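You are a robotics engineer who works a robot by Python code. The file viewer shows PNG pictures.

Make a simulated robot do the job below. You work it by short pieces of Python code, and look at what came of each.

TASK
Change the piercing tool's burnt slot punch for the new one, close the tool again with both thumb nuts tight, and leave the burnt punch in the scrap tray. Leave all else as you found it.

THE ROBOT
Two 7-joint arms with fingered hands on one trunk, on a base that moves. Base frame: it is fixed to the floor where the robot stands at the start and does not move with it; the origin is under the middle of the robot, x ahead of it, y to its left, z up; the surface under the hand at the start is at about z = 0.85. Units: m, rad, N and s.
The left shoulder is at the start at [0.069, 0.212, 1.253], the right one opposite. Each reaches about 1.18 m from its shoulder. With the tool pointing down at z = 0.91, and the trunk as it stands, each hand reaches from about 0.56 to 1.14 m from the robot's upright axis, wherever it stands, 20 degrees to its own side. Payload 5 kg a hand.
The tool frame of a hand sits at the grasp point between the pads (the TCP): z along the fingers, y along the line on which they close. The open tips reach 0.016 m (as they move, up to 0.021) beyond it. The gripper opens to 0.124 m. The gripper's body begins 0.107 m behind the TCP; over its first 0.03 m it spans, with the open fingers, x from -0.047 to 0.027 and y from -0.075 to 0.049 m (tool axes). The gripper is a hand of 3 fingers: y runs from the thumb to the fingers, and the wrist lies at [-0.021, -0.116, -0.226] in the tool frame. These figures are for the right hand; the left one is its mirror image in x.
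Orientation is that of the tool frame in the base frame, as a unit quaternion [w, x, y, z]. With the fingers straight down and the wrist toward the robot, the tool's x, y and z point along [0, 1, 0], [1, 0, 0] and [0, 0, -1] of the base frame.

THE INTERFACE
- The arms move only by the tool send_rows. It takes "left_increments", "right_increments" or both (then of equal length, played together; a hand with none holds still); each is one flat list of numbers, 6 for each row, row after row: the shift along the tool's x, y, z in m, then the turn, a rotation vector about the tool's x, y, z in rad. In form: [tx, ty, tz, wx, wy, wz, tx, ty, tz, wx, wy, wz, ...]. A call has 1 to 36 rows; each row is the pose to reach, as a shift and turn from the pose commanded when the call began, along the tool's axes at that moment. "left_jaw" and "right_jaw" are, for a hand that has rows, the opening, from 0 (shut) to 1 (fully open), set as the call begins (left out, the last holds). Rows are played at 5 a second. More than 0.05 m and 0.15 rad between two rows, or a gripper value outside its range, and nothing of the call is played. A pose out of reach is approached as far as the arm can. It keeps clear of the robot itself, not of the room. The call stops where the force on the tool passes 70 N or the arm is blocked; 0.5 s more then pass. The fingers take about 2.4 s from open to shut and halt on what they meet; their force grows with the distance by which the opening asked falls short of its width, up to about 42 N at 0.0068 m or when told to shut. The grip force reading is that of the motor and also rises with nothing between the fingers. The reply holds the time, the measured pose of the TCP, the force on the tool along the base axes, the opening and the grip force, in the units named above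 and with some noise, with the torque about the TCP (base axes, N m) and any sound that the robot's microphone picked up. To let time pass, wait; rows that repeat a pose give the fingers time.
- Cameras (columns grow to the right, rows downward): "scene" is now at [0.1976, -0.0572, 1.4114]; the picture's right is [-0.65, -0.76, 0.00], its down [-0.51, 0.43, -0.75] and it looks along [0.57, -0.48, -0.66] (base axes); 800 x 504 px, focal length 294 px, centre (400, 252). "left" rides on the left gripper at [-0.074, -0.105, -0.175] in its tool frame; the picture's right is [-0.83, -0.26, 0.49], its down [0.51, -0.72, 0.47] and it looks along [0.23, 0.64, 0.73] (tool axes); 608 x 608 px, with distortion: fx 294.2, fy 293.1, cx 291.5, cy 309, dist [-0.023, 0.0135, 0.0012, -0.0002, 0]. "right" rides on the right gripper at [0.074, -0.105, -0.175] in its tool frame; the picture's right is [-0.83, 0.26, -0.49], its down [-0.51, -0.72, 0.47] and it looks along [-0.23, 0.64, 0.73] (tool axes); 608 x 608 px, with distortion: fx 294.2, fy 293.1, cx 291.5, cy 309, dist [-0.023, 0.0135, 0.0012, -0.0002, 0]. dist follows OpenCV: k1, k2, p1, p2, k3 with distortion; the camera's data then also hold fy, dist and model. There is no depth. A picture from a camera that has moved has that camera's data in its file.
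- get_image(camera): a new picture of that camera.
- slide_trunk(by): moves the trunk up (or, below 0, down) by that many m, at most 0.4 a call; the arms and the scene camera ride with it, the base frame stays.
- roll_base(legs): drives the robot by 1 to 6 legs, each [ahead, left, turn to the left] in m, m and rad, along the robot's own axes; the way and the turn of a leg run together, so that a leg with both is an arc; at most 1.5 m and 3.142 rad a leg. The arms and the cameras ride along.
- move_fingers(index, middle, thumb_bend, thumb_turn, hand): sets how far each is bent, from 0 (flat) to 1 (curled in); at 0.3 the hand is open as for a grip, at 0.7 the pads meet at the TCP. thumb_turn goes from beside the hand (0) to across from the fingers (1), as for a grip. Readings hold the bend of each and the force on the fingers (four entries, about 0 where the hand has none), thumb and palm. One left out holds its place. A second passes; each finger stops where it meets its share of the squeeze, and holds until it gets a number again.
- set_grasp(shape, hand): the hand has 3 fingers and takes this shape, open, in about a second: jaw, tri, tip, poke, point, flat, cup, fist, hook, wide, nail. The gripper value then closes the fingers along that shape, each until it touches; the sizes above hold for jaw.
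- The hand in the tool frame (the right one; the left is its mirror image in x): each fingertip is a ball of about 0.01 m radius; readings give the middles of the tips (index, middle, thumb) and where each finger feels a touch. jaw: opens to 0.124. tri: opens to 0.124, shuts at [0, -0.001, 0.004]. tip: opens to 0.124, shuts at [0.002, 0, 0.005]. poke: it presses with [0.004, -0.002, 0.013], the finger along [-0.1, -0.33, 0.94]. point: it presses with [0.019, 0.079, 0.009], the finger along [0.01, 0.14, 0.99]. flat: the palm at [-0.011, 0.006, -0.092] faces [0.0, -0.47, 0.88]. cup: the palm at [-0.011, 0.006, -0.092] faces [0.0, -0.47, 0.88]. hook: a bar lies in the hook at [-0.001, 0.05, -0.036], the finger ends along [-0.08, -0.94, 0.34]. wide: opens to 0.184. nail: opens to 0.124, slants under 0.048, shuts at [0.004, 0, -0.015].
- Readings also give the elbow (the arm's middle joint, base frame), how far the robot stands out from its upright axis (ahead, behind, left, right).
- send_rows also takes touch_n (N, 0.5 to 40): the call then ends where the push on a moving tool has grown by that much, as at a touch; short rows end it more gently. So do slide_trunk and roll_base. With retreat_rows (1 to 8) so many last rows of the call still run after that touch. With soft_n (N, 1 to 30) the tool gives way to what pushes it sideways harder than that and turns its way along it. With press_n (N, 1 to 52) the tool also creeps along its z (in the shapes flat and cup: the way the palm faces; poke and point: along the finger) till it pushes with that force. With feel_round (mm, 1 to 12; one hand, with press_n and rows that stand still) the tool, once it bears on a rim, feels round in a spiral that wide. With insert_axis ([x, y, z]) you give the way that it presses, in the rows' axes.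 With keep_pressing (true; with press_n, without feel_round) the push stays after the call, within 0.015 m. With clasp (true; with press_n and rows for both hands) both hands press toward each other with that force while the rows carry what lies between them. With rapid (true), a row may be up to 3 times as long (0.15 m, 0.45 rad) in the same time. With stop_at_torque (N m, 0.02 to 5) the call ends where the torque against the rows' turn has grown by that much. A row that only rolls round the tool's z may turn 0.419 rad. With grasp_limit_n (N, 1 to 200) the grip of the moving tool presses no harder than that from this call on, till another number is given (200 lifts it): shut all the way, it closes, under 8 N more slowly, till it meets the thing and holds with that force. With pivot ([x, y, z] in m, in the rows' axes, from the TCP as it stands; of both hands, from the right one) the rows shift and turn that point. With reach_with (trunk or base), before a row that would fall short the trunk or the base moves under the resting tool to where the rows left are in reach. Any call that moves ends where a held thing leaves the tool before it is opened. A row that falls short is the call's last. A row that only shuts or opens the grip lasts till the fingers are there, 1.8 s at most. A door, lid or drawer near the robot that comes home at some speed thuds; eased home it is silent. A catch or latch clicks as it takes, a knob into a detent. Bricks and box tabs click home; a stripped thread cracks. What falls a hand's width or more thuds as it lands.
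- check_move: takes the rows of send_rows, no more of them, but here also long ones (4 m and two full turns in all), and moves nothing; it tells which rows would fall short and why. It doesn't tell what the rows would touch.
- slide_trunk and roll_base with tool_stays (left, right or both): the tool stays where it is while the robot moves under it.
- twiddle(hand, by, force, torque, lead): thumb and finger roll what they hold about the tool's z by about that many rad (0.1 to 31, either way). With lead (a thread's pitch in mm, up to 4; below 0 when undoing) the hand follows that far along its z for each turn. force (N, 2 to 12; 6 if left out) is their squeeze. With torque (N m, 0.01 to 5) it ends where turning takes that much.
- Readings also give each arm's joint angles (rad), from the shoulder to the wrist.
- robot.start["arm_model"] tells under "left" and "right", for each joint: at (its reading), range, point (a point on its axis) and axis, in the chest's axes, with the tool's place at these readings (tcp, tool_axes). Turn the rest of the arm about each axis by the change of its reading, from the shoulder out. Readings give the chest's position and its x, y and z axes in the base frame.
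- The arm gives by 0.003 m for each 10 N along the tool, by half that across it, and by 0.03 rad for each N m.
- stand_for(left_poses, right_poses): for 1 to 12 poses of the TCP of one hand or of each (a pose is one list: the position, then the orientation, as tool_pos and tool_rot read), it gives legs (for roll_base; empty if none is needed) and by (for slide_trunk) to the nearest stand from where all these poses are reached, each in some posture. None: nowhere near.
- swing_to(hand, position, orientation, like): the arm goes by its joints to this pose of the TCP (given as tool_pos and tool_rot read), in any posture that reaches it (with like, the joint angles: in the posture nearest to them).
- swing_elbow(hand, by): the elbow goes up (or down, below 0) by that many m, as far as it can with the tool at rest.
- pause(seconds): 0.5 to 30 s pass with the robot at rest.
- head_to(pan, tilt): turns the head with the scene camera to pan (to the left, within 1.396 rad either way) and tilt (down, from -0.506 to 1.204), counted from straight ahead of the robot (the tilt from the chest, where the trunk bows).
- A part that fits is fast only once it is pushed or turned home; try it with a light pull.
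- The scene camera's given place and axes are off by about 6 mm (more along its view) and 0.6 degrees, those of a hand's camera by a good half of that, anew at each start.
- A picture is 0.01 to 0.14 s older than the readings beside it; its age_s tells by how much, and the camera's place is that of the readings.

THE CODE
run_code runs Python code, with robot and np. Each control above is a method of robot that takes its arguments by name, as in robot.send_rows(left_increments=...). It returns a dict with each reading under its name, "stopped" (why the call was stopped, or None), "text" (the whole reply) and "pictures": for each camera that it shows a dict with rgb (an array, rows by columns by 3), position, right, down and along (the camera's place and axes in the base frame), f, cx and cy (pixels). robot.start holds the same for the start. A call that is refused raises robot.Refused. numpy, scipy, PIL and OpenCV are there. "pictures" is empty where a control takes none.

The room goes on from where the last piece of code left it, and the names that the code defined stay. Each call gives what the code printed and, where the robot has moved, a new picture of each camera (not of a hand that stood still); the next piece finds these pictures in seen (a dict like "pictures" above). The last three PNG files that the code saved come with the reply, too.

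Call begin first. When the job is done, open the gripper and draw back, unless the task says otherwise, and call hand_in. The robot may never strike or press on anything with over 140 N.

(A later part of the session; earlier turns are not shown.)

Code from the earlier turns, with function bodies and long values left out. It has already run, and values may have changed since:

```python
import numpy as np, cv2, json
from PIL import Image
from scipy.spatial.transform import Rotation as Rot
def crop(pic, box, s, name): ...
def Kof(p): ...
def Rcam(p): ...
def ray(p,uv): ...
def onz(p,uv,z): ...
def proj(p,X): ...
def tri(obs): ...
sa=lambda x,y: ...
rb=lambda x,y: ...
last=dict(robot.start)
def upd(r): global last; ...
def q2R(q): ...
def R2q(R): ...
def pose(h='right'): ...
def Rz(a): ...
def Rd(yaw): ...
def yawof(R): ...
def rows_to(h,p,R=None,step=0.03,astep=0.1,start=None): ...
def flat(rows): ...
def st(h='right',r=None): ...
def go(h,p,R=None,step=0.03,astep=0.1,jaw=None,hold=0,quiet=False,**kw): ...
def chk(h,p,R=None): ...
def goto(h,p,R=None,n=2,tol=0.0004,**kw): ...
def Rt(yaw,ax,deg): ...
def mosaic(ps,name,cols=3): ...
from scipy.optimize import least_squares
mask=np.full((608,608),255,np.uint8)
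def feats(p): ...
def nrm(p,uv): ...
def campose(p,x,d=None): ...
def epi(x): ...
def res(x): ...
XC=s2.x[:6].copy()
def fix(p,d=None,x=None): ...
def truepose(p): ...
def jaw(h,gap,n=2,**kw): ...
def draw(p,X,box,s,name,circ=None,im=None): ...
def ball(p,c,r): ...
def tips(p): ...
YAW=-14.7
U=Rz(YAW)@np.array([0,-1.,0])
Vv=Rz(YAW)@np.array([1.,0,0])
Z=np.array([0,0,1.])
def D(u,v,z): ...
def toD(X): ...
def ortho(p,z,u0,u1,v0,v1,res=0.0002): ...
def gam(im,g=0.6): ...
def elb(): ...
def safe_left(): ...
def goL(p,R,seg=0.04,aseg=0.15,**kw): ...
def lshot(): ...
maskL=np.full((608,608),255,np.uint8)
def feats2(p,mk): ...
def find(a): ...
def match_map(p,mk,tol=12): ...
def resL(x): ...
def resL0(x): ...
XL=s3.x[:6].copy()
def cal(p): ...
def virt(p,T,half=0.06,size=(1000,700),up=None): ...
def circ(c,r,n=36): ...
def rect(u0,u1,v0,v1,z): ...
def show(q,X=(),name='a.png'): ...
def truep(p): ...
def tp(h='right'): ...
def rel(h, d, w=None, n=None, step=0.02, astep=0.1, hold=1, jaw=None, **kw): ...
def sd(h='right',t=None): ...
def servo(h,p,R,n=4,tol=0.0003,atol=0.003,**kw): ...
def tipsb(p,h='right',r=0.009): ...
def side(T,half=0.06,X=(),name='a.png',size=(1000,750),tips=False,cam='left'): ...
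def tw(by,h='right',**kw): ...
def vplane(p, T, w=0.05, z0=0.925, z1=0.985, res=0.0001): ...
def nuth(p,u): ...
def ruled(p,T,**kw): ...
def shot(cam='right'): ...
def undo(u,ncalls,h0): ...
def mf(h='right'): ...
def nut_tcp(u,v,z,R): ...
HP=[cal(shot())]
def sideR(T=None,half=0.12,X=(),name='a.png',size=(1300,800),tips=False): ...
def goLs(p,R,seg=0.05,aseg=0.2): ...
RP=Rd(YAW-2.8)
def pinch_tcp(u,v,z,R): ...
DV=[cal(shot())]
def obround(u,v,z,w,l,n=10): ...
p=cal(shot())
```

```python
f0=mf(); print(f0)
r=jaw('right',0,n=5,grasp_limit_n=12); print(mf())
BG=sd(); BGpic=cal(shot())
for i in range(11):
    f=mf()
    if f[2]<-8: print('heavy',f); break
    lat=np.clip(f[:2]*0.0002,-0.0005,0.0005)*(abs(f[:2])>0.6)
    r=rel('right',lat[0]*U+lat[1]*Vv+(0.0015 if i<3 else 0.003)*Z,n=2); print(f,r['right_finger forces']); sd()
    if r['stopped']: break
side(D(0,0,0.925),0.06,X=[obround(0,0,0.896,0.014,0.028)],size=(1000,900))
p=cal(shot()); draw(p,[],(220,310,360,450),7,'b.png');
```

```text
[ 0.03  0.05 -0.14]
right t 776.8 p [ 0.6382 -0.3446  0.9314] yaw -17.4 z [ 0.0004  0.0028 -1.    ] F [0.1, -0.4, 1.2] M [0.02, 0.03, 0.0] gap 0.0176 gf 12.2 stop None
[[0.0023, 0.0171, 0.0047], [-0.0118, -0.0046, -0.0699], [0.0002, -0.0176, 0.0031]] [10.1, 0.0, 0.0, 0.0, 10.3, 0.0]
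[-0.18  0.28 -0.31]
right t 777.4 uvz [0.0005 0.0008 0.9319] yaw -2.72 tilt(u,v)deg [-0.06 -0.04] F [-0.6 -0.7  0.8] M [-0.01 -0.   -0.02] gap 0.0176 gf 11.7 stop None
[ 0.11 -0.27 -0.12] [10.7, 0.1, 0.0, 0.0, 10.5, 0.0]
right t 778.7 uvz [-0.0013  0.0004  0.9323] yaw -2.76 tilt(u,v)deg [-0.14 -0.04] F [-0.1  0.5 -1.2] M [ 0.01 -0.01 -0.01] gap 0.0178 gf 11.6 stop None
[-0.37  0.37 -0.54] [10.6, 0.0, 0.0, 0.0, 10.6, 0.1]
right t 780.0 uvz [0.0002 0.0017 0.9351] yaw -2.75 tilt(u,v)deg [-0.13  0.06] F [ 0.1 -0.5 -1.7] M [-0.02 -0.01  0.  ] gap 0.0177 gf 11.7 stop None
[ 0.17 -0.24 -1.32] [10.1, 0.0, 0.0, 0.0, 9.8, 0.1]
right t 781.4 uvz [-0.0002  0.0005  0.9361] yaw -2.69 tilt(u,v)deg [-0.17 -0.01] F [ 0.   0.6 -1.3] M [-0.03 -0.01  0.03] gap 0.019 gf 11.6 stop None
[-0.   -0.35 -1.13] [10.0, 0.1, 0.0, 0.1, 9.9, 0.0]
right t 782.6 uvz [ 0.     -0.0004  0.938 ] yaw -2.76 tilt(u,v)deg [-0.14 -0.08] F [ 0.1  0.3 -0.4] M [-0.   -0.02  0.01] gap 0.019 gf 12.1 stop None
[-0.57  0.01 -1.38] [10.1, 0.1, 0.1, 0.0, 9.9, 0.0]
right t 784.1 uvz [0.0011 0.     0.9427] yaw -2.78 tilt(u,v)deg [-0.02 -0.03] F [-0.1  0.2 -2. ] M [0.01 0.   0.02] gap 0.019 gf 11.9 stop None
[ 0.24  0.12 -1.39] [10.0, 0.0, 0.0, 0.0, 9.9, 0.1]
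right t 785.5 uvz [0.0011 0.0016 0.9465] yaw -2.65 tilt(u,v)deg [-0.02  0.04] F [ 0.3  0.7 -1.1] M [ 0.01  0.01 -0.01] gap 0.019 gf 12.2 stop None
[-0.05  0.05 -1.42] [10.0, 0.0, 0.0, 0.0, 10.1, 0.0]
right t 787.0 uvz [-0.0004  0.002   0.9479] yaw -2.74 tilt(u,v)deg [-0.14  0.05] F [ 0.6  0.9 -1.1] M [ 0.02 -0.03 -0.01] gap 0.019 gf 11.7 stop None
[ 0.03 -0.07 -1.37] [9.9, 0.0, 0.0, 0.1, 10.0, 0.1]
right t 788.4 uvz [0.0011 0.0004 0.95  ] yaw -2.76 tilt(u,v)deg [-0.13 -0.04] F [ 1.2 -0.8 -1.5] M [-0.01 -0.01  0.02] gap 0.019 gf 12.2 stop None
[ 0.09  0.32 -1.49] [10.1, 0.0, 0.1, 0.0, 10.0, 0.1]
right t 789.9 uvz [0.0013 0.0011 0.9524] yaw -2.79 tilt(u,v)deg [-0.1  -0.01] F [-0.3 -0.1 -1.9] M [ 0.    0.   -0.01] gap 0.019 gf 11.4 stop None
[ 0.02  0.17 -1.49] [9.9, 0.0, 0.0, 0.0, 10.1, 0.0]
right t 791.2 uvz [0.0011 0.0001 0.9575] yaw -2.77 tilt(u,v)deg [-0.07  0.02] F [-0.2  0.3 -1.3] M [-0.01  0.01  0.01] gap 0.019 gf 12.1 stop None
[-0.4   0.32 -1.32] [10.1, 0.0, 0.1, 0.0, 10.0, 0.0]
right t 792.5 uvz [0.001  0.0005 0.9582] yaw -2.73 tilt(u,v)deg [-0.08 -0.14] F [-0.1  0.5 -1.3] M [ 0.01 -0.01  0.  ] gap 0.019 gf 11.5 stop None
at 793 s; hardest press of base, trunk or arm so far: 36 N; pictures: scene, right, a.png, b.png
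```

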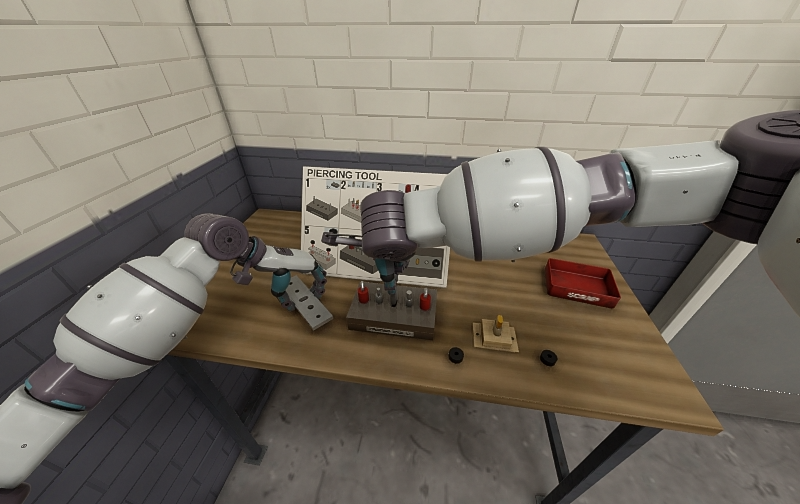

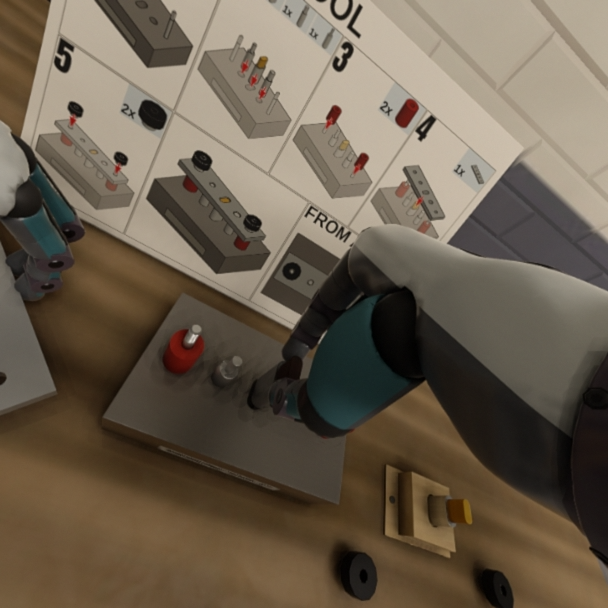

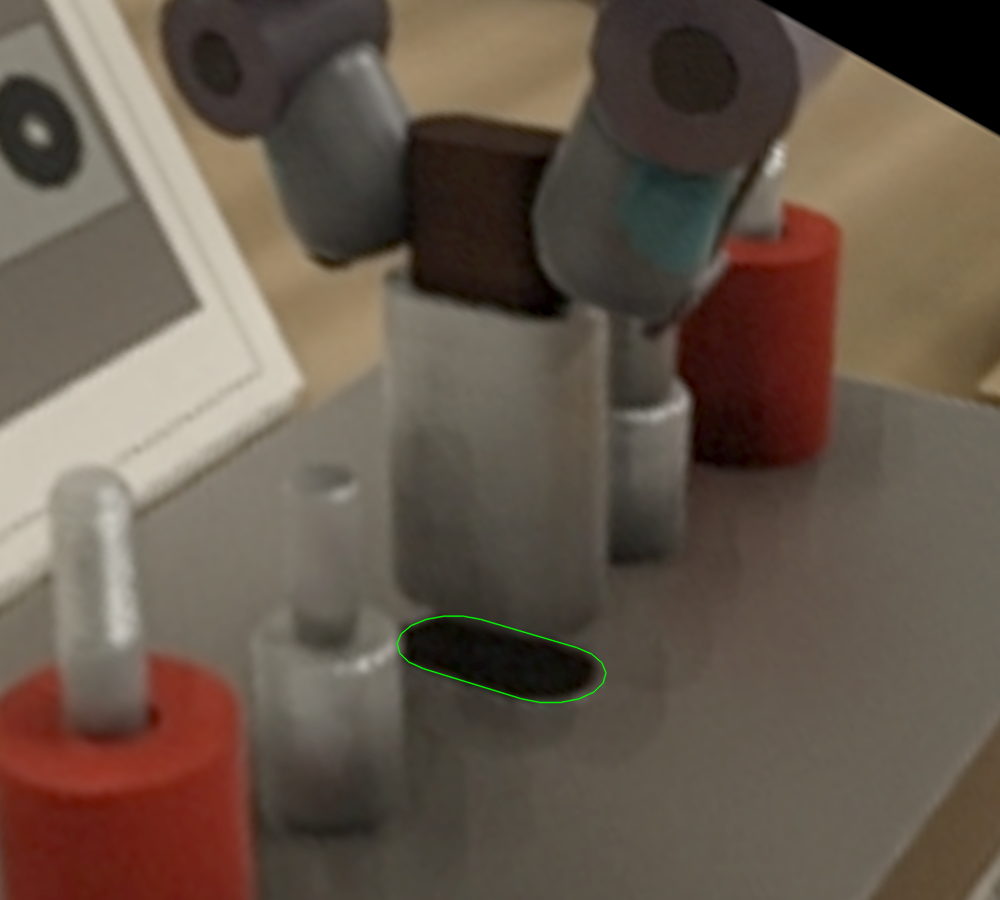

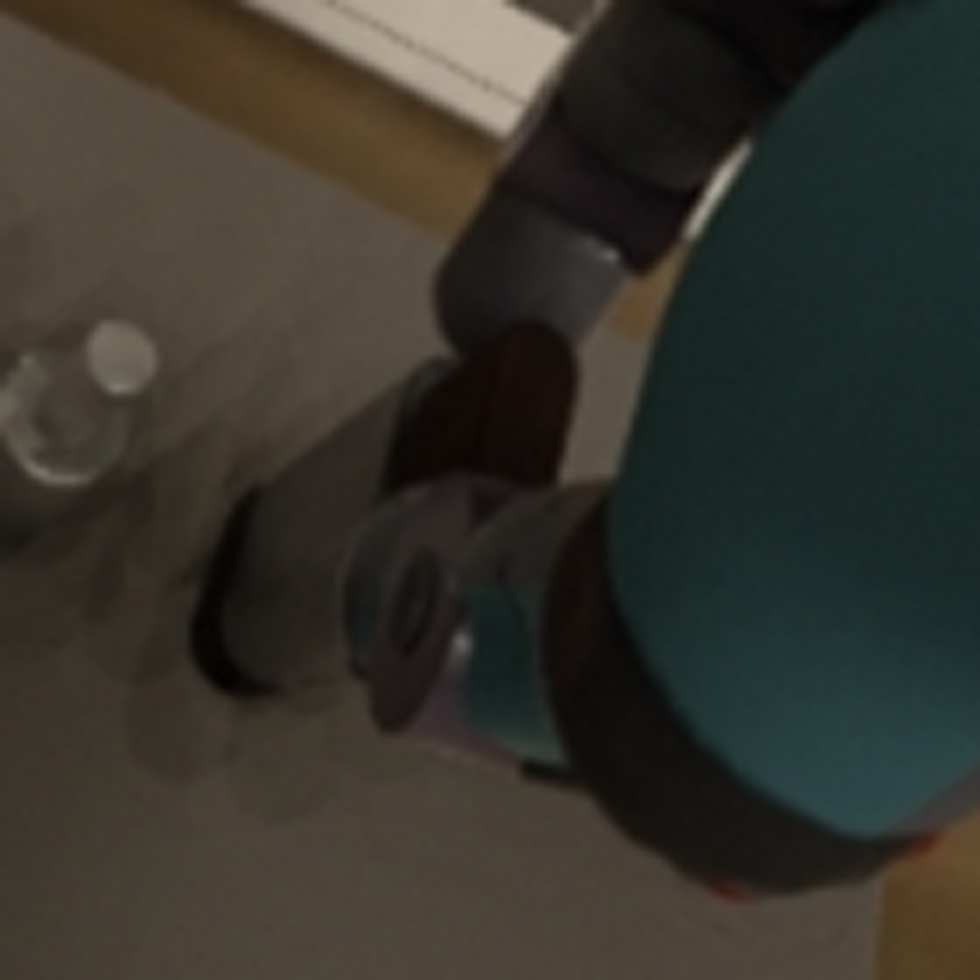

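```python
upd(robot.pause(seconds=0.5)); BOUT=(tp(),cal(shot()),cal(shot('left')))
rel('right',0.08*Z,step=0.01); sd()
go('right',D(0.36,0.03,1.04),Rd(YAW-2.8),step=0.02,hold=2); TP1=cal(shot()); elb()
go('right',D(0.56,0.10,1.04),Rd(YAW+5),step=0.02,hold=3); TP2=cal(shot()); elb()
sc=shot('scene')
Image.fromarray(gam(np.hstack([ortho(k,0.89,0.32,0.64,0.02,0.34,0.0005) for k in (sc,TP2)]),0.7)).save('a.png')
```

```text
right t 795.3 uvz [ 0.0007 -0.0006  1.0387] yaw -2.49 tilt(u,v)deg [0.32 0.1 ] F [-0.5 -0.5 -1.8] M [0.04 0.   0.04] gap 0.019 gf 11.7 stop None
right t 799.8 p [ 0.5763 -0.7017  1.0396] yaw -17.3 z [-0.0024  0.0032 -1.    ] F [0.2, -0.2, -0.9] M [-0.03, -0.02, 0.03] gap 0.019 gf 11.8 stop None
elbows (u,v,z): L [-0.4337 -0.4907  0.9849] R [ 0.7339 -0.3485  1.2878] qL [1.185, 0.67, -0.627, 1.695, 1.164, -1.311, -0.339] qR [-0.733, 1.778, 1.182, 2.145, 1.037, -1.225, 1.189]
right t 802.7 p [ 0.5919 -0.9118  1.0416] yaw -10.1 z [ 0.0028 -0.0002 -1.    ] F [-0.8, 0.1, -1.4] M [-0.02, 0.01, 0.01] gap 0.019 gf 12.0 stop None
elbows (u,v,z): L [-0.4337 -0.4907  0.9849] R [ 0.7731 -0.4203  1.2579] qL [1.185, 0.67, -0.627, 1.695, 1.164, -1.311, -0.339] qR [-0.63, 1.597, 1.108, 1.791, 1.295, -1.005, 0.503]
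at 803 s; hardest press of base, trunk or arm so far: 36 N; pictures: scene, right, a.png
```

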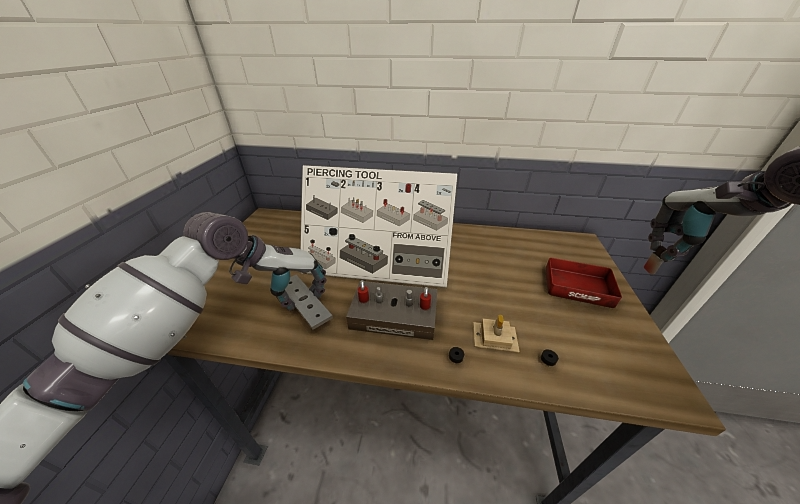

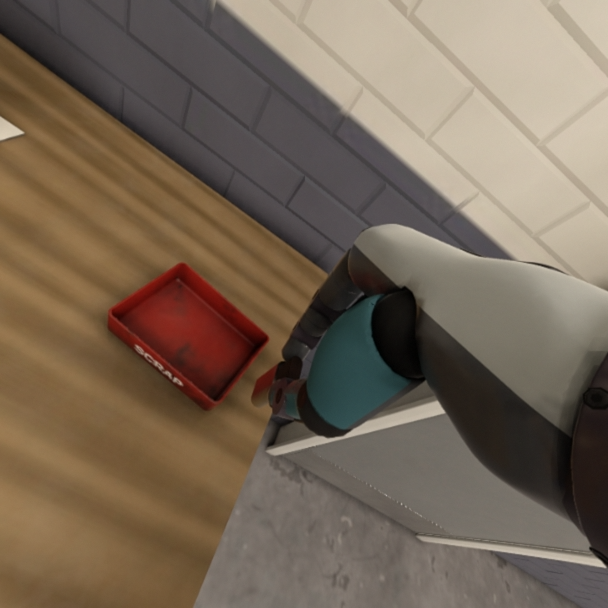

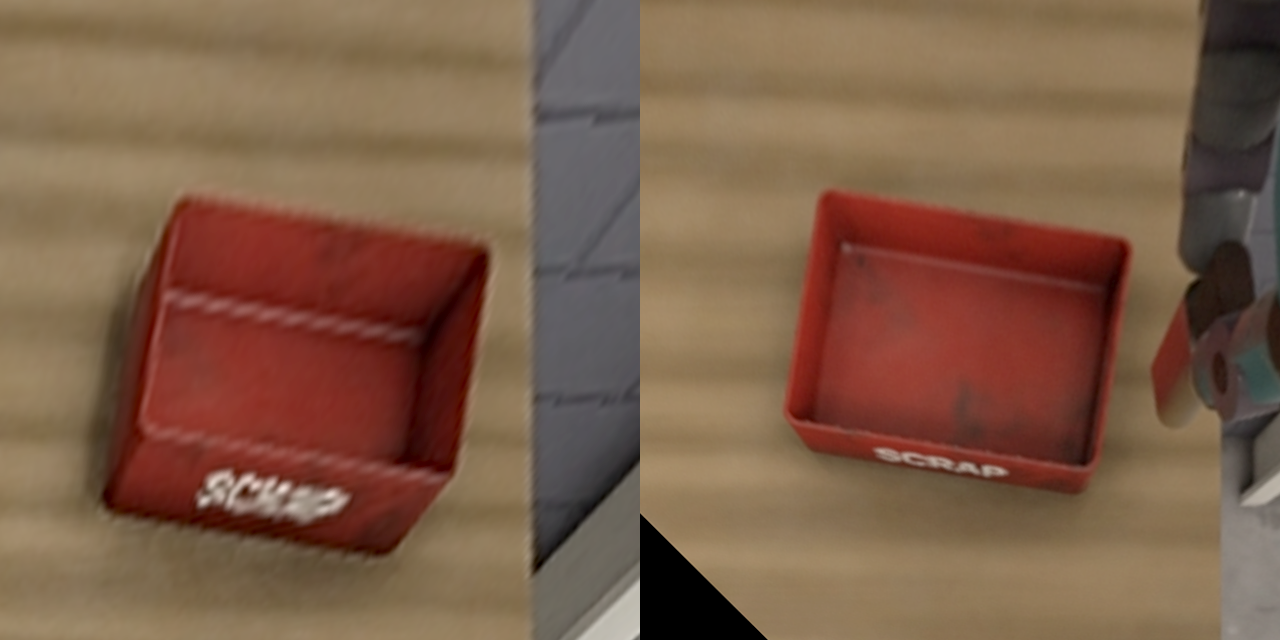

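```python
go('right',D(0.48,0.176,1.0),Rd(YAW),step=0.02,quiet=True)
go('right',D(0.48,0.176,0.93),Rd(YAW),step=0.015,hold=1); sd()
r=rel('right',-0.024*Z,n=16,touch_n=2); sd(); print(mf())
```

```text
right t 807.0 p [ 0.6851 -0.8551  0.9277] yaw -14.5 z [-0.0028  0.0004 -1.    ] F [-0.6, 0.0, -1.2] M [-0.03, 0.0, 0.0] gap 0.0187 gf 12.0 stop None
right t 807.0 uvz [0.482  0.175  0.9283] yaw 0.21 tilt(u,v)deg [ 0.06 -0.13] F [ 0.2 -0.6 -1.2] M [ 0.01 -0.03  0.  ] gap 0.0187 gf 12.0 stop None
right t 810.2 uvz [0.4832 0.1747 0.9114] yaw -0.21 tilt(u,v)deg [ 0.12 -0.08] F [-0.5 -0.  -1. ] M [0.01 0.01 0.  ] gap 0.018 gf 11.6 stop stopped in row 14 (right hand): the force on the tool changed by as much as was asked; the commanded pose now lies on the row's line, as far along as the tool got
[ 0.04  0.11 -0.77]
at 811 s; hardest press of base, trunk or arm so far: 36 N; pictures: scene, right
```

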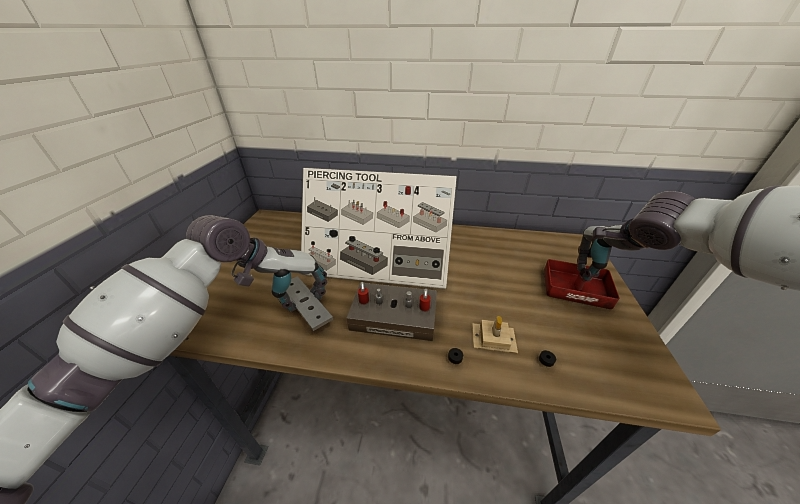

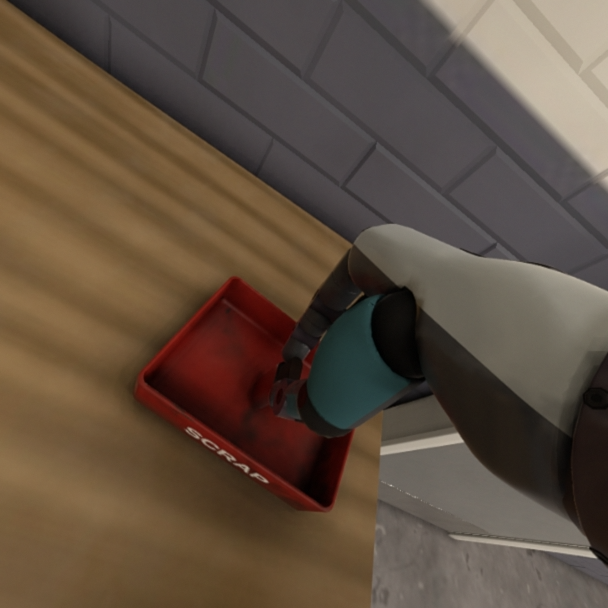

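```python
jaw('right',0.040,n=3)
rel('right',0.04*Z,step=0.01); rel('right',0.05*Z,hold=2); sd()
crop(shot(),(120,280,400,560),3,'a.png')
go('right',D(0.075,0.06,1.02),RP,hold=3); elb(); upd(robot.pause(seconds=0.5)); EP=cal(shot())
im=ortho(EP,0.896,-0.03,0.03,-0.03,0.03,0.00007)
im=gam(im,0.55).copy()
o=obround(0,0,0.896,0.014,0.028); uv=np.array([[(toD(x)[0]+0.03)/0.00007,(0.03-toD(x)[1])/0.00007] for x in o])
cv2.polylines(im,[np.round(uv).astype(np.int32)],True,(0,255,0),1)
Image.fromarray(im).save('b.png')
```

```text
right t 812.8 p [ 0.6858 -0.8541  0.9111] yaw -15.0 z [-0.0016 -0.0012 -1.    ] F [-0.4, -0.1, 0.6] M [0.04, -0.01, -0.04] gap 0.0406 gf 0.0 stop None
[[0.0015, 0.0296, 0.0055], [-0.0133, -0.004, -0.0585], [0.0001, -0.0307, 0.0029]] [0.1, 0.1, 0.0, 0.1, 0.1, 0.0]
right t 815.2 uvz [0.4794 0.1765 1.0015] yaw -0.17 tilt(u,v)deg [0.01 0.01] F [ 0.3  0.3 -0.7] M [ 0.01 -0.02  0.  ] gap 0.0406 gf 0.0 stop None
right t 819.1 p [ 0.6765 -0.4312  1.0193] yaw -17.2 z [-0.004  0.002 -1.   ] F [-0.9, -0.3, 0.3] M [-0.01, -0.01, 0.0] gap 0.0406 gf 0.2 stop None
elbows (u,v,z): L [-0.4297 -0.4939  0.9849] R [ 0.5038 -0.1536  1.3673] qL [1.166, 0.665, -0.628, 1.684, 1.159, -1.302, -0.349] qR [-0.799, 2.436, 1.129, 1.946, 1.052, -1.269, 1.665]
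at 820 s; hardest press of base, trunk or arm so far: 36 N; pictures: scene, right, a.png, b.png
```

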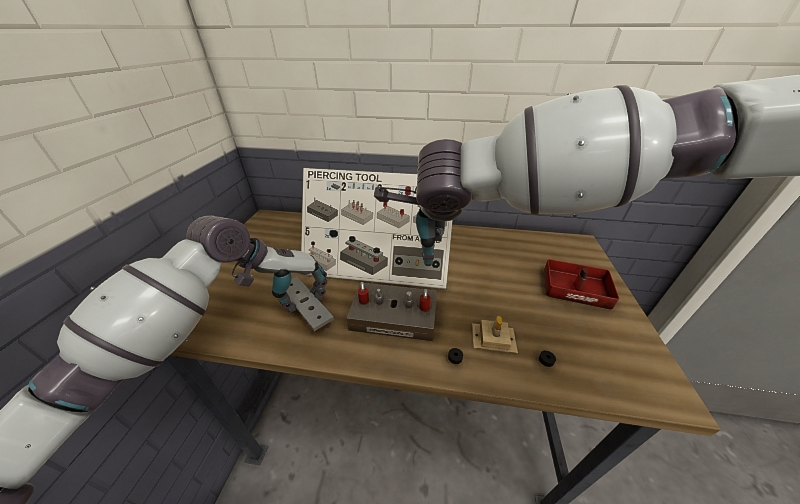

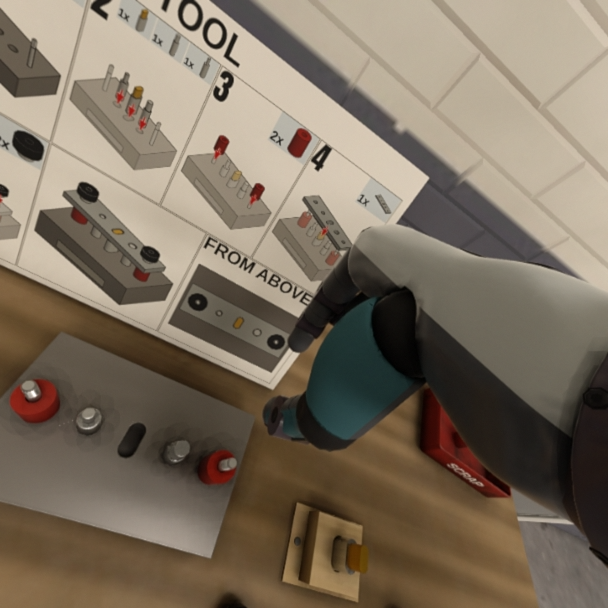

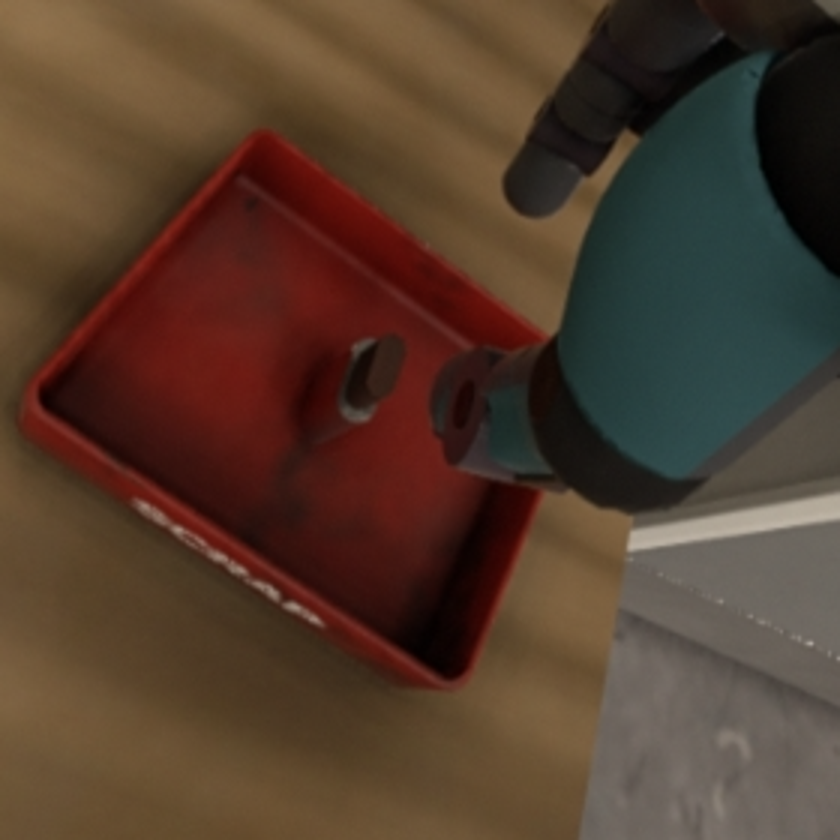

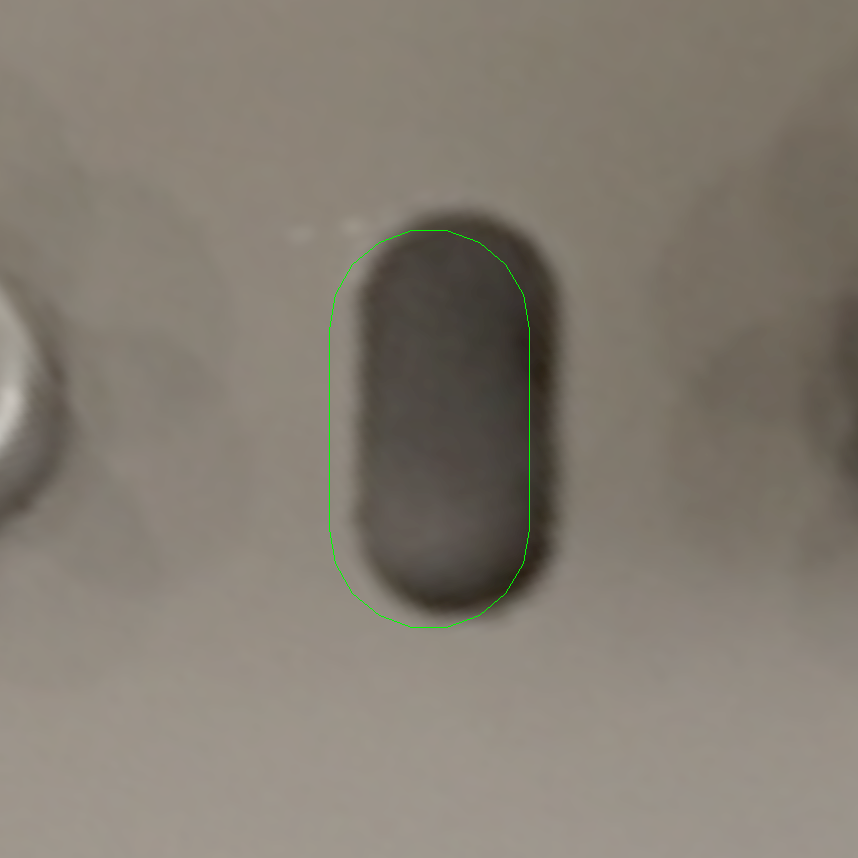

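```python
def pnp(p,verbose=True,extra=None):
    X,uv=match_map(p,mask if p['cam']=='right' else maskL,8)
    def f(d):
        e=(proj(fix(p,d,np.zeros(6)),X)-uv).ravel()/0.4
        return np.r_[np.sign(e)*np.sqrt(np.log1p(e*e))*0.6,d[:3]/0.001,d[3:]/0.003]
    e0=proj(p,X)-uv
    s=least_squares(f,np.zeros(6),x_scale=0.002); q=fix(p,s.x,np.zeros(6)); e1=proj(q,X)-uv
    if verbose: print(len(X),'median px before',np.median(e0,0),'after',np.median(abs(e1)),'dpos uvz mm',np.round([s.x[:3]@U*1e3,s.x[:3]@Vv*1e3,s.x[2]*1e3],2),'drot mrad',np.round(s.x[3:]*1e3,1))
    return q
EP2=cal(shot())
ims=[]
for p in (EP,EP2,DV[0],BGpic,BOUT[1]): q=pnp(p)
for p in (EP,pnp(EP),EP2,pnp(EP2)):
    im=gam(ortho(p,0.896,-0.02,0.02,-0.02,0.02,0.0001),0.55).copy()
    uv=np.array([[(toD(x)[0]+0.02)/0.0001,(0.02-toD(x)[1])/0.0001] for x in o]); cv2.polylines(im,[np.round(uv).astype(np.int32)],True,(0,255,0),1); ims.append(im)
Image.fromarray(np.hstack(ims)).save('b.png')
print(EP['position'],EP2['position'],last['robot x, y, heading'],last['chest position'])
```

```text
285 median px before [-2.2087 -0.0959] after 0.1318825583838077 dpos uvz mm [-1.07 -0.52 -0.41] drot mrad [1.9 0.8 1.7]
272 median px before [-2.207  -0.1049] after 0.14125517136008625 dpos uvz mm [-1.07 -0.52 -0.44] drot mrad [2.  0.8 1.7]
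322 median px before [-0.5315  1.1722] after 0.09499105328433188 dpos uvz mm [ 0.33 -1.81  0.27] drot mrad [ 1.5  1.6 -0. ]
246 median px before [0.5449 0.6937] after 0.17445895642713083 dpos uvz mm [ 0.36 -0.81  0.28] drot mrad [ 0.6  0.3 -1.2]
240 median px before [ 1.403  -1.2665] after 0.1503896659238677 dpos uvz mm [ 0.32 -0.71  1.33] drot mrad [-0.2 -2.4 -0.1]
285 median px before [-2.2087 -0.0959] after 0.1318825583838077 dpos uvz mm [-1.07 -0.52 -0.41] drot mrad [1.9 0.8 1.7]
272 median px before [-2.207  -0.1049] after 0.14125517136008625 dpos uvz mm [-1.07 -0.52 -0.44] drot mrad [2.  0.8 1.7]
[ 0.5959 -0.3335  1.199 ] [ 0.5959 -0.3335  1.199 ] [-0.0815, -0.2968, -0.005] [-0.0275, -0.2939, 1.2679]
at 820 s; hardest press of base, trunk or arm so far: 36 N; pictures: b.png
```

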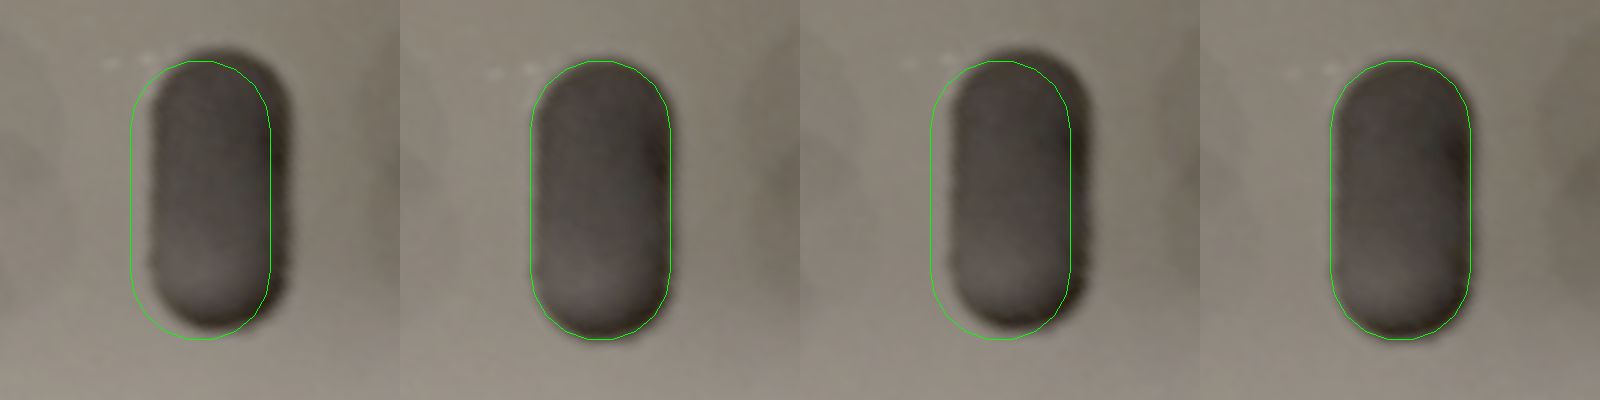

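```python
def cshot(cam='right',verbose=False): return pnp(cal(shot(cam)),verbose)
def handof(q):
    x=XC if q['cam']=='right' else XL
    Rg=Rcam(q)@Rot.from_rotvec(x[3:6]).as_matrix().T; g=dict(q); g['position']=q['position']-Rg@x[:3]; g['right'],g['down'],g['along']=Rg.T
    return truep(g)
def tp(h='right'): return handof(cshot(h))
def side(T,half=0.06,X=(),name='a.png',size=(1000,750),tips=False,cam='left'):
    p=cshot(cam); q=virt(p,T,half,size); show(q,list(X)+(tipsb(q) if tips else []),name); return q
def ogrid(p,z,uc,vc,half=0.02,res=0.0001,X=(),g=0.55):
    im=gam(ortho(p,z,uc-half,uc+half,vc-half,vc+half,res),g).copy()
    for o in X:
        uv=np.array([[(toD(x)[0]-uc+half)/res,(vc+half-toD(x)[1])/res] for x in o]); cv2.polylines(im,[np.round(uv*16).astype(np.int32)],True,(0,255,0),1,cv2.LINE_AA,4)
    n=int(round(2*half/res)); return im[:n,:n]
HPc=[pnp(p) for p in HP]
go('right',D(0.24,-0.03,1.0),RP,quiet=True)
servo('right',pinch_tcp(0.2403,-0.0296,0.945,RP),RP,n=3,tol=0.0005)
q=cshot(verbose=True)
Image.fromarray(np.hstack([ogrid(p,0.916,0.2403,-0.0296,X=[obround(0.2403,-0.0296,0.916,0.010,0.021)],g=0.8) for p in HPc[2:5]+[q]])).save('a.png')
```

```text
167 median px before [-0.2915 -1.1593] after 0.1797408453618914 dpos uvz mm [-0.02  0.06  0.38] drot mrad [ 1.2 -0.3  2.1]
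138 median px before [ 0.3997 -0.1471] after 0.18861324638888277 dpos uvz mm [-0.14  0.64  0.04] drot mrad [ 0.6 -0.2 -0.2]
81 median px before [-0.0941 -0.5928] after 0.181393765308556 dpos uvz mm [-0.28  0.02  0.03] drot mrad [-0.5 -1.   0. ]
215 median px before [-0.2311  0.1155] after 0.1262566967701133 dpos uvz mm [-0.13  0.71 -0.23] drot mrad [-0.8  0.4  1.5]
28 median px before [-0.9343 -0.3633] after 0.43041383214097095 dpos uvz mm [-0.37 -0.29 -0.26] drot mrad [-0.1  0.9  1.4]
right t 824.6 uvz [ 0.2417 -0.0289  0.9494] yaw -2.89 tilt(u,v)deg [-0.26 -0.22] F [ 0.4 -0.4 -0.2] M [ 0.01 -0.01 -0.03] gap 0.0406 gf 0.0 stop None
129 median px before [-0.8224 -1.1449] after 0.17885084448064958 dpos uvz mm [-0.62  0.46  0.02] drot mrad [-0.4 -0.7  1.4]
at 825 s; hardest press of base, trunk or arm so far: 36 N; pictures: scene, right, a.png
```

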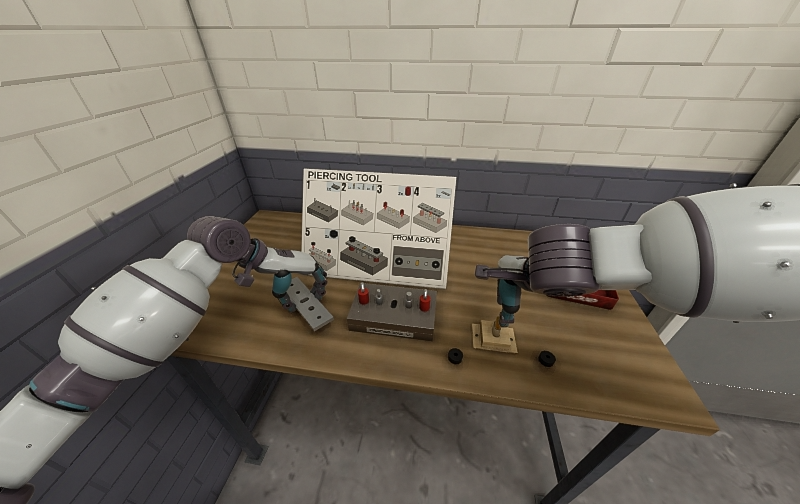

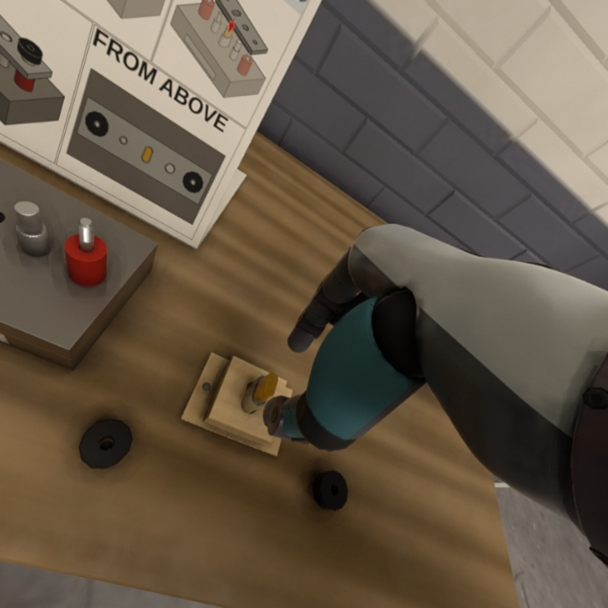

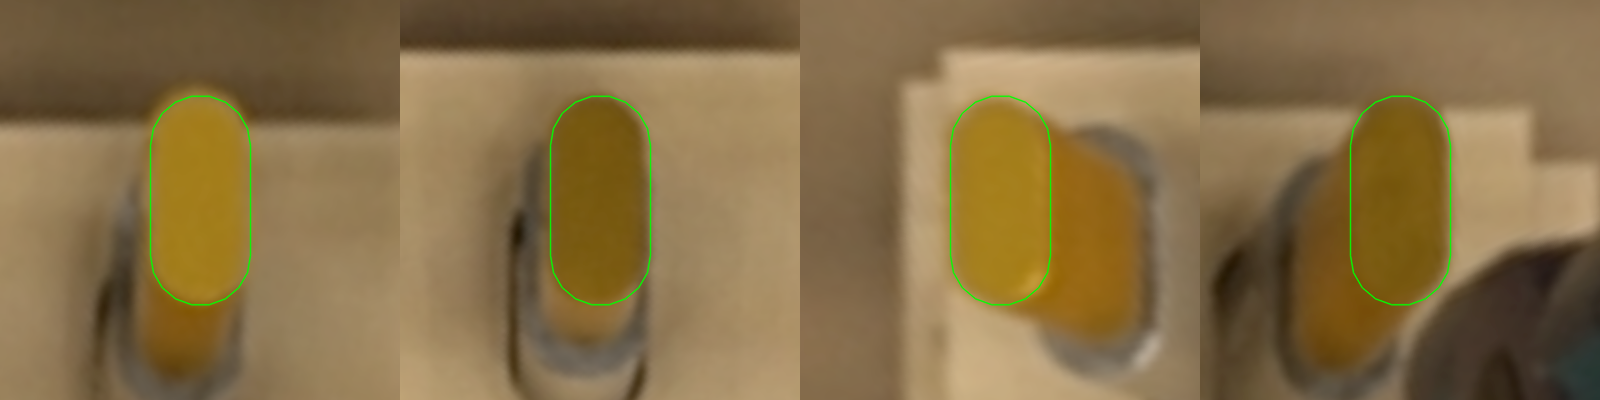

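```python
BH=handof(pnp(BGpic)); print(toD(BH[0]),yawof(BH[1])-YAW)
servo('right',pinch_tcp(0.2400,-0.0296,0.9065,RP),RP,n=3,tol=0.0004)
r=jaw('right',0,n=5,grasp_limit_n=12); print(mf())
NGpic=cshot(); NG=sd()
for i in range(8):
    f=mf()
    if f[2]<-8: print('heavy',f); break
    lat=np.clip(f[:2]*0.0002,-0.0005,0.0005)*(abs(f[:2])>0.6)
    r=rel('right',lat[0]*U+lat[1]*Vv+(0.002 if i<2 else 0.005)*Z,n=3); print(f,r['right_finger forces'])
    if r['stopped']: break
sd(); NOUT=cshot()
Image.fromarray(np.hstack([draw(p,[],(230,330,330,430),6,None) for p in (BGpic,NGpic,NOUT)])).save('a.png')
```

```text
246 median px before [0.5449 0.6937] after 0.17445895642713083 dpos uvz mm [ 0.36 -0.81  0.28] drot mrad [ 0.6  0.3 -1.2]
[ 0.0009 -0.0001  0.9321] -2.786219525013827
right t 827.0 uvz [ 0.2402 -0.0288  0.9106] yaw -2.88 tilt(u,v)deg [ 0.39 -0.24] F [-0.2 -0.3 -1.2] M [ 0.01 -0.02 -0.04] gap 0.0406 gf 0.1 stop None
right t 829.6 p [ 0.5504 -0.5693  0.9107] yaw -17.4 z [-0.0053 -0.0063 -1.    ] F [-0.4, 0.3, -0.2] M [0.02, 0.01, 0.02] gap 0.0161 gf 12.1 stop None
[[0.0024, 0.016, 0.0052], [-0.0134, -0.0037, -0.07], [-0.0003, -0.0202, 0.0025]] [10.3, 0.0, 0.0, 0.0, 10.3, 0.0]
[-0.06 -0.1  -0.11]
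right t 830.2 uvz [ 0.2404 -0.029   0.9104] yaw -2.91 tilt(u,v)deg [ 0.38 -0.24] F [-0.2 -0.8 -0.4] M [ 0.01  0.01 -0.02] gap 0.0161 gf 11.6 stop None
[-0.11 -0.02 -0.03] [10.2, 0.0, 0.0, 0.0, 10.2, 0.0]
[-0.05 -0.31 -0.44] [10.6, 0.1, 0.0, 0.1, 10.6, 0.0]
[ 0.29 -0.14 -1.51] [10.6, 0.0, 0.0, 0.0, 10.6, 0.1]
[-0.03 -0.65 -1.32] [10.8, 0.0, 0.1, 0.1, 10.5, 0.1]
[ 0.19 -0.16 -1.45] [10.9, 0.1, 0.0, 0.0, 10.3, 0.0]
[-0.05  1.02 -1.5 ] [10.6, 0.0, 0.1, 0.0, 10.6, 0.0]
[ 0.02  0.08 -1.33] [10.5, 0.0, 0.0, 0.1, 10.5, 0.0]
[ 0.   -0.24 -1.52] [10.6, 0.0, 0.1, 0.0, 10.6, 0.0]
right t 843.0 uvz [ 0.2401 -0.0283  0.9444] yaw -2.96 tilt(u,v)deg [ 0.43 -0.26] F [ 0.8  0.1 -1.5] M [-0.    0.01 -0.02] gap 0.0173 gf 11.8 stop None
at 843 s; hardest press of base, trunk or arm so far: 36 N; pictures: scene, right, a.png
```

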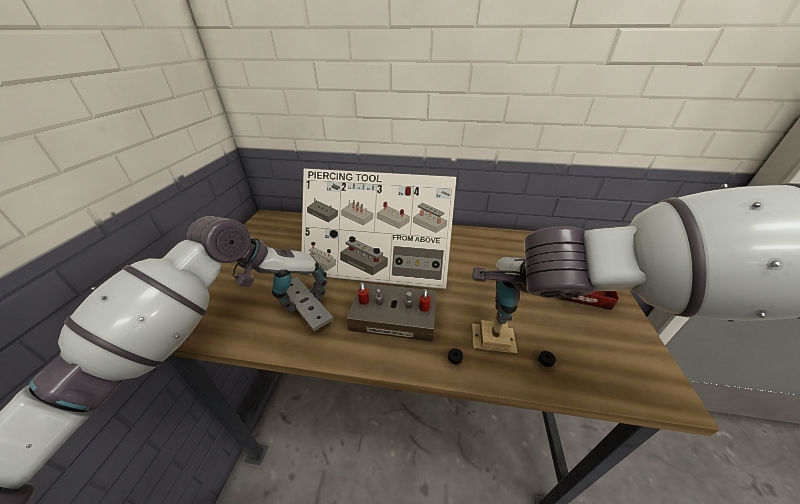

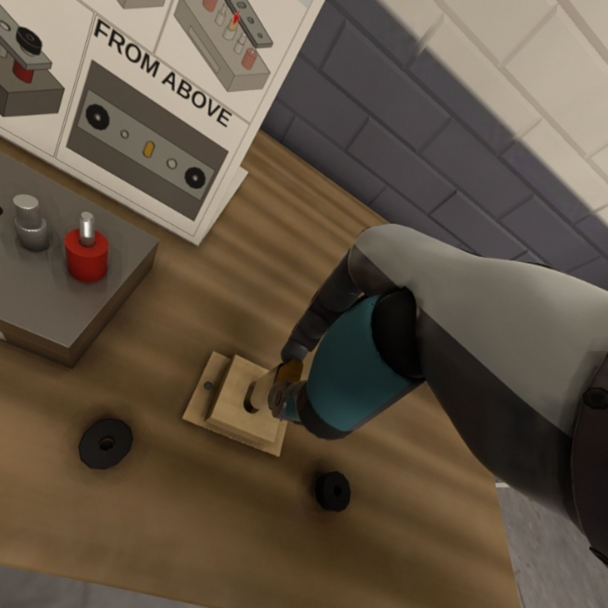

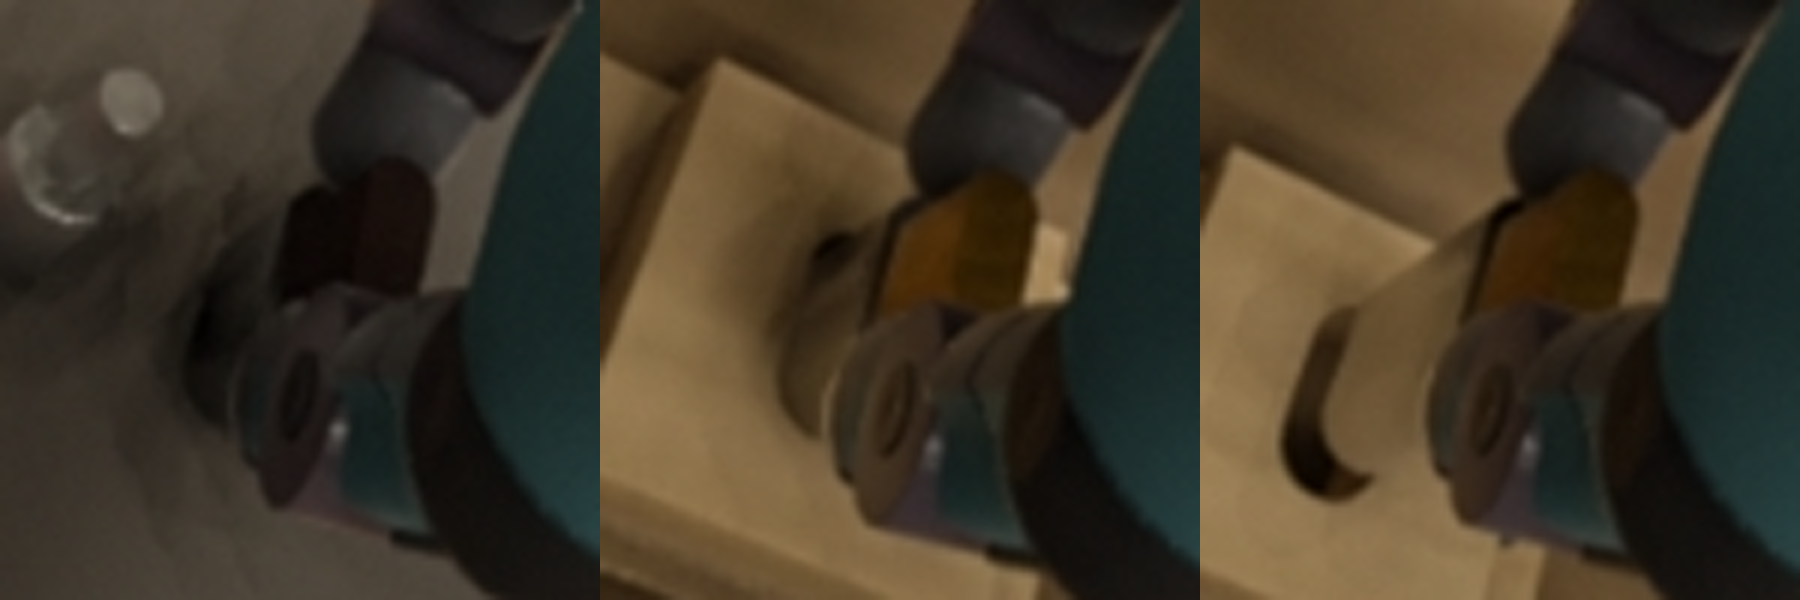

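```python
rel('right',0.095*Z,step=0.012)
go('right',D(0.001,0,1.04),RP,step=0.015,quiet=True)
go('right',D(0.001,0,0.985),RP,step=0.01,quiet=True)
servo('right',D(0.0005,0.0005,0.9595),RP,n=3,tol=0.0003,step=0.006)
BO=[pnp(BOUT[1]),pnp(BOUT[2])]; print(toD(handof(BO[0])[0]))
def punch_wire(u,v,zb,du=0,dv=0):
    return [obround(u,v,zb,0.0138,0.0278),obround(u+du*0.68,v+dv*0.68,zb+0.043,0.0138,0.0278),obround(u+du,v+dv,zb+0.063,0.010,0.021)]
def both(X,T=D(0,0,0.92),half=0.035,name='a.png',ref=None,size=(700,900)):
    pr,pl=cshot(),cshot('left')
    ims=[show(virt(p,T,half,size),X,None) for p in (pl,pr)]
    Image.fromarray(np.hstack(ims)).save(name); return pr,pl
pr,pl=both([obround(0,0,0.896,0.014,0.028)]+punch_wire(0,0,0.902))
Image.fromarray(np.hstack([show(virt(p,D(0,0,0.92),0.035,(700,900)),[obround(0,0,0.896,0.014,0.028)]+punch_wire(0,0,0.901),None) for p in (BO[1],BO[0])])).save('b.png')
```

```text
right t 854.0 uvz [ 0.0008 -0.0003  0.9588] yaw -2.45 tilt(u,v)deg [0.39 0.24] F [-0.2  0.6 -0.9] M [-0.02  0.01  0.  ] gap 0.0168 gf 11.9 stop None
240 median px before [ 1.403  -1.2665] after 0.1503896659238677 dpos uvz mm [ 0.32 -0.71  1.33] drot mrad [-0.2 -2.4 -0.1]
192 median px before [ 0.9617 -1.4357] after 0.32981659886485204 dpos uvz mm [ 1.11 -0.32 -0.1 ] drot mrad [ 0.2 -1.6 -1.6]
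[0.0012 0.0003 0.9596]
at 854 s; hardest press of base, trunk or arm so far: 36 N; pictures: scene, right, a.png, b.png
```

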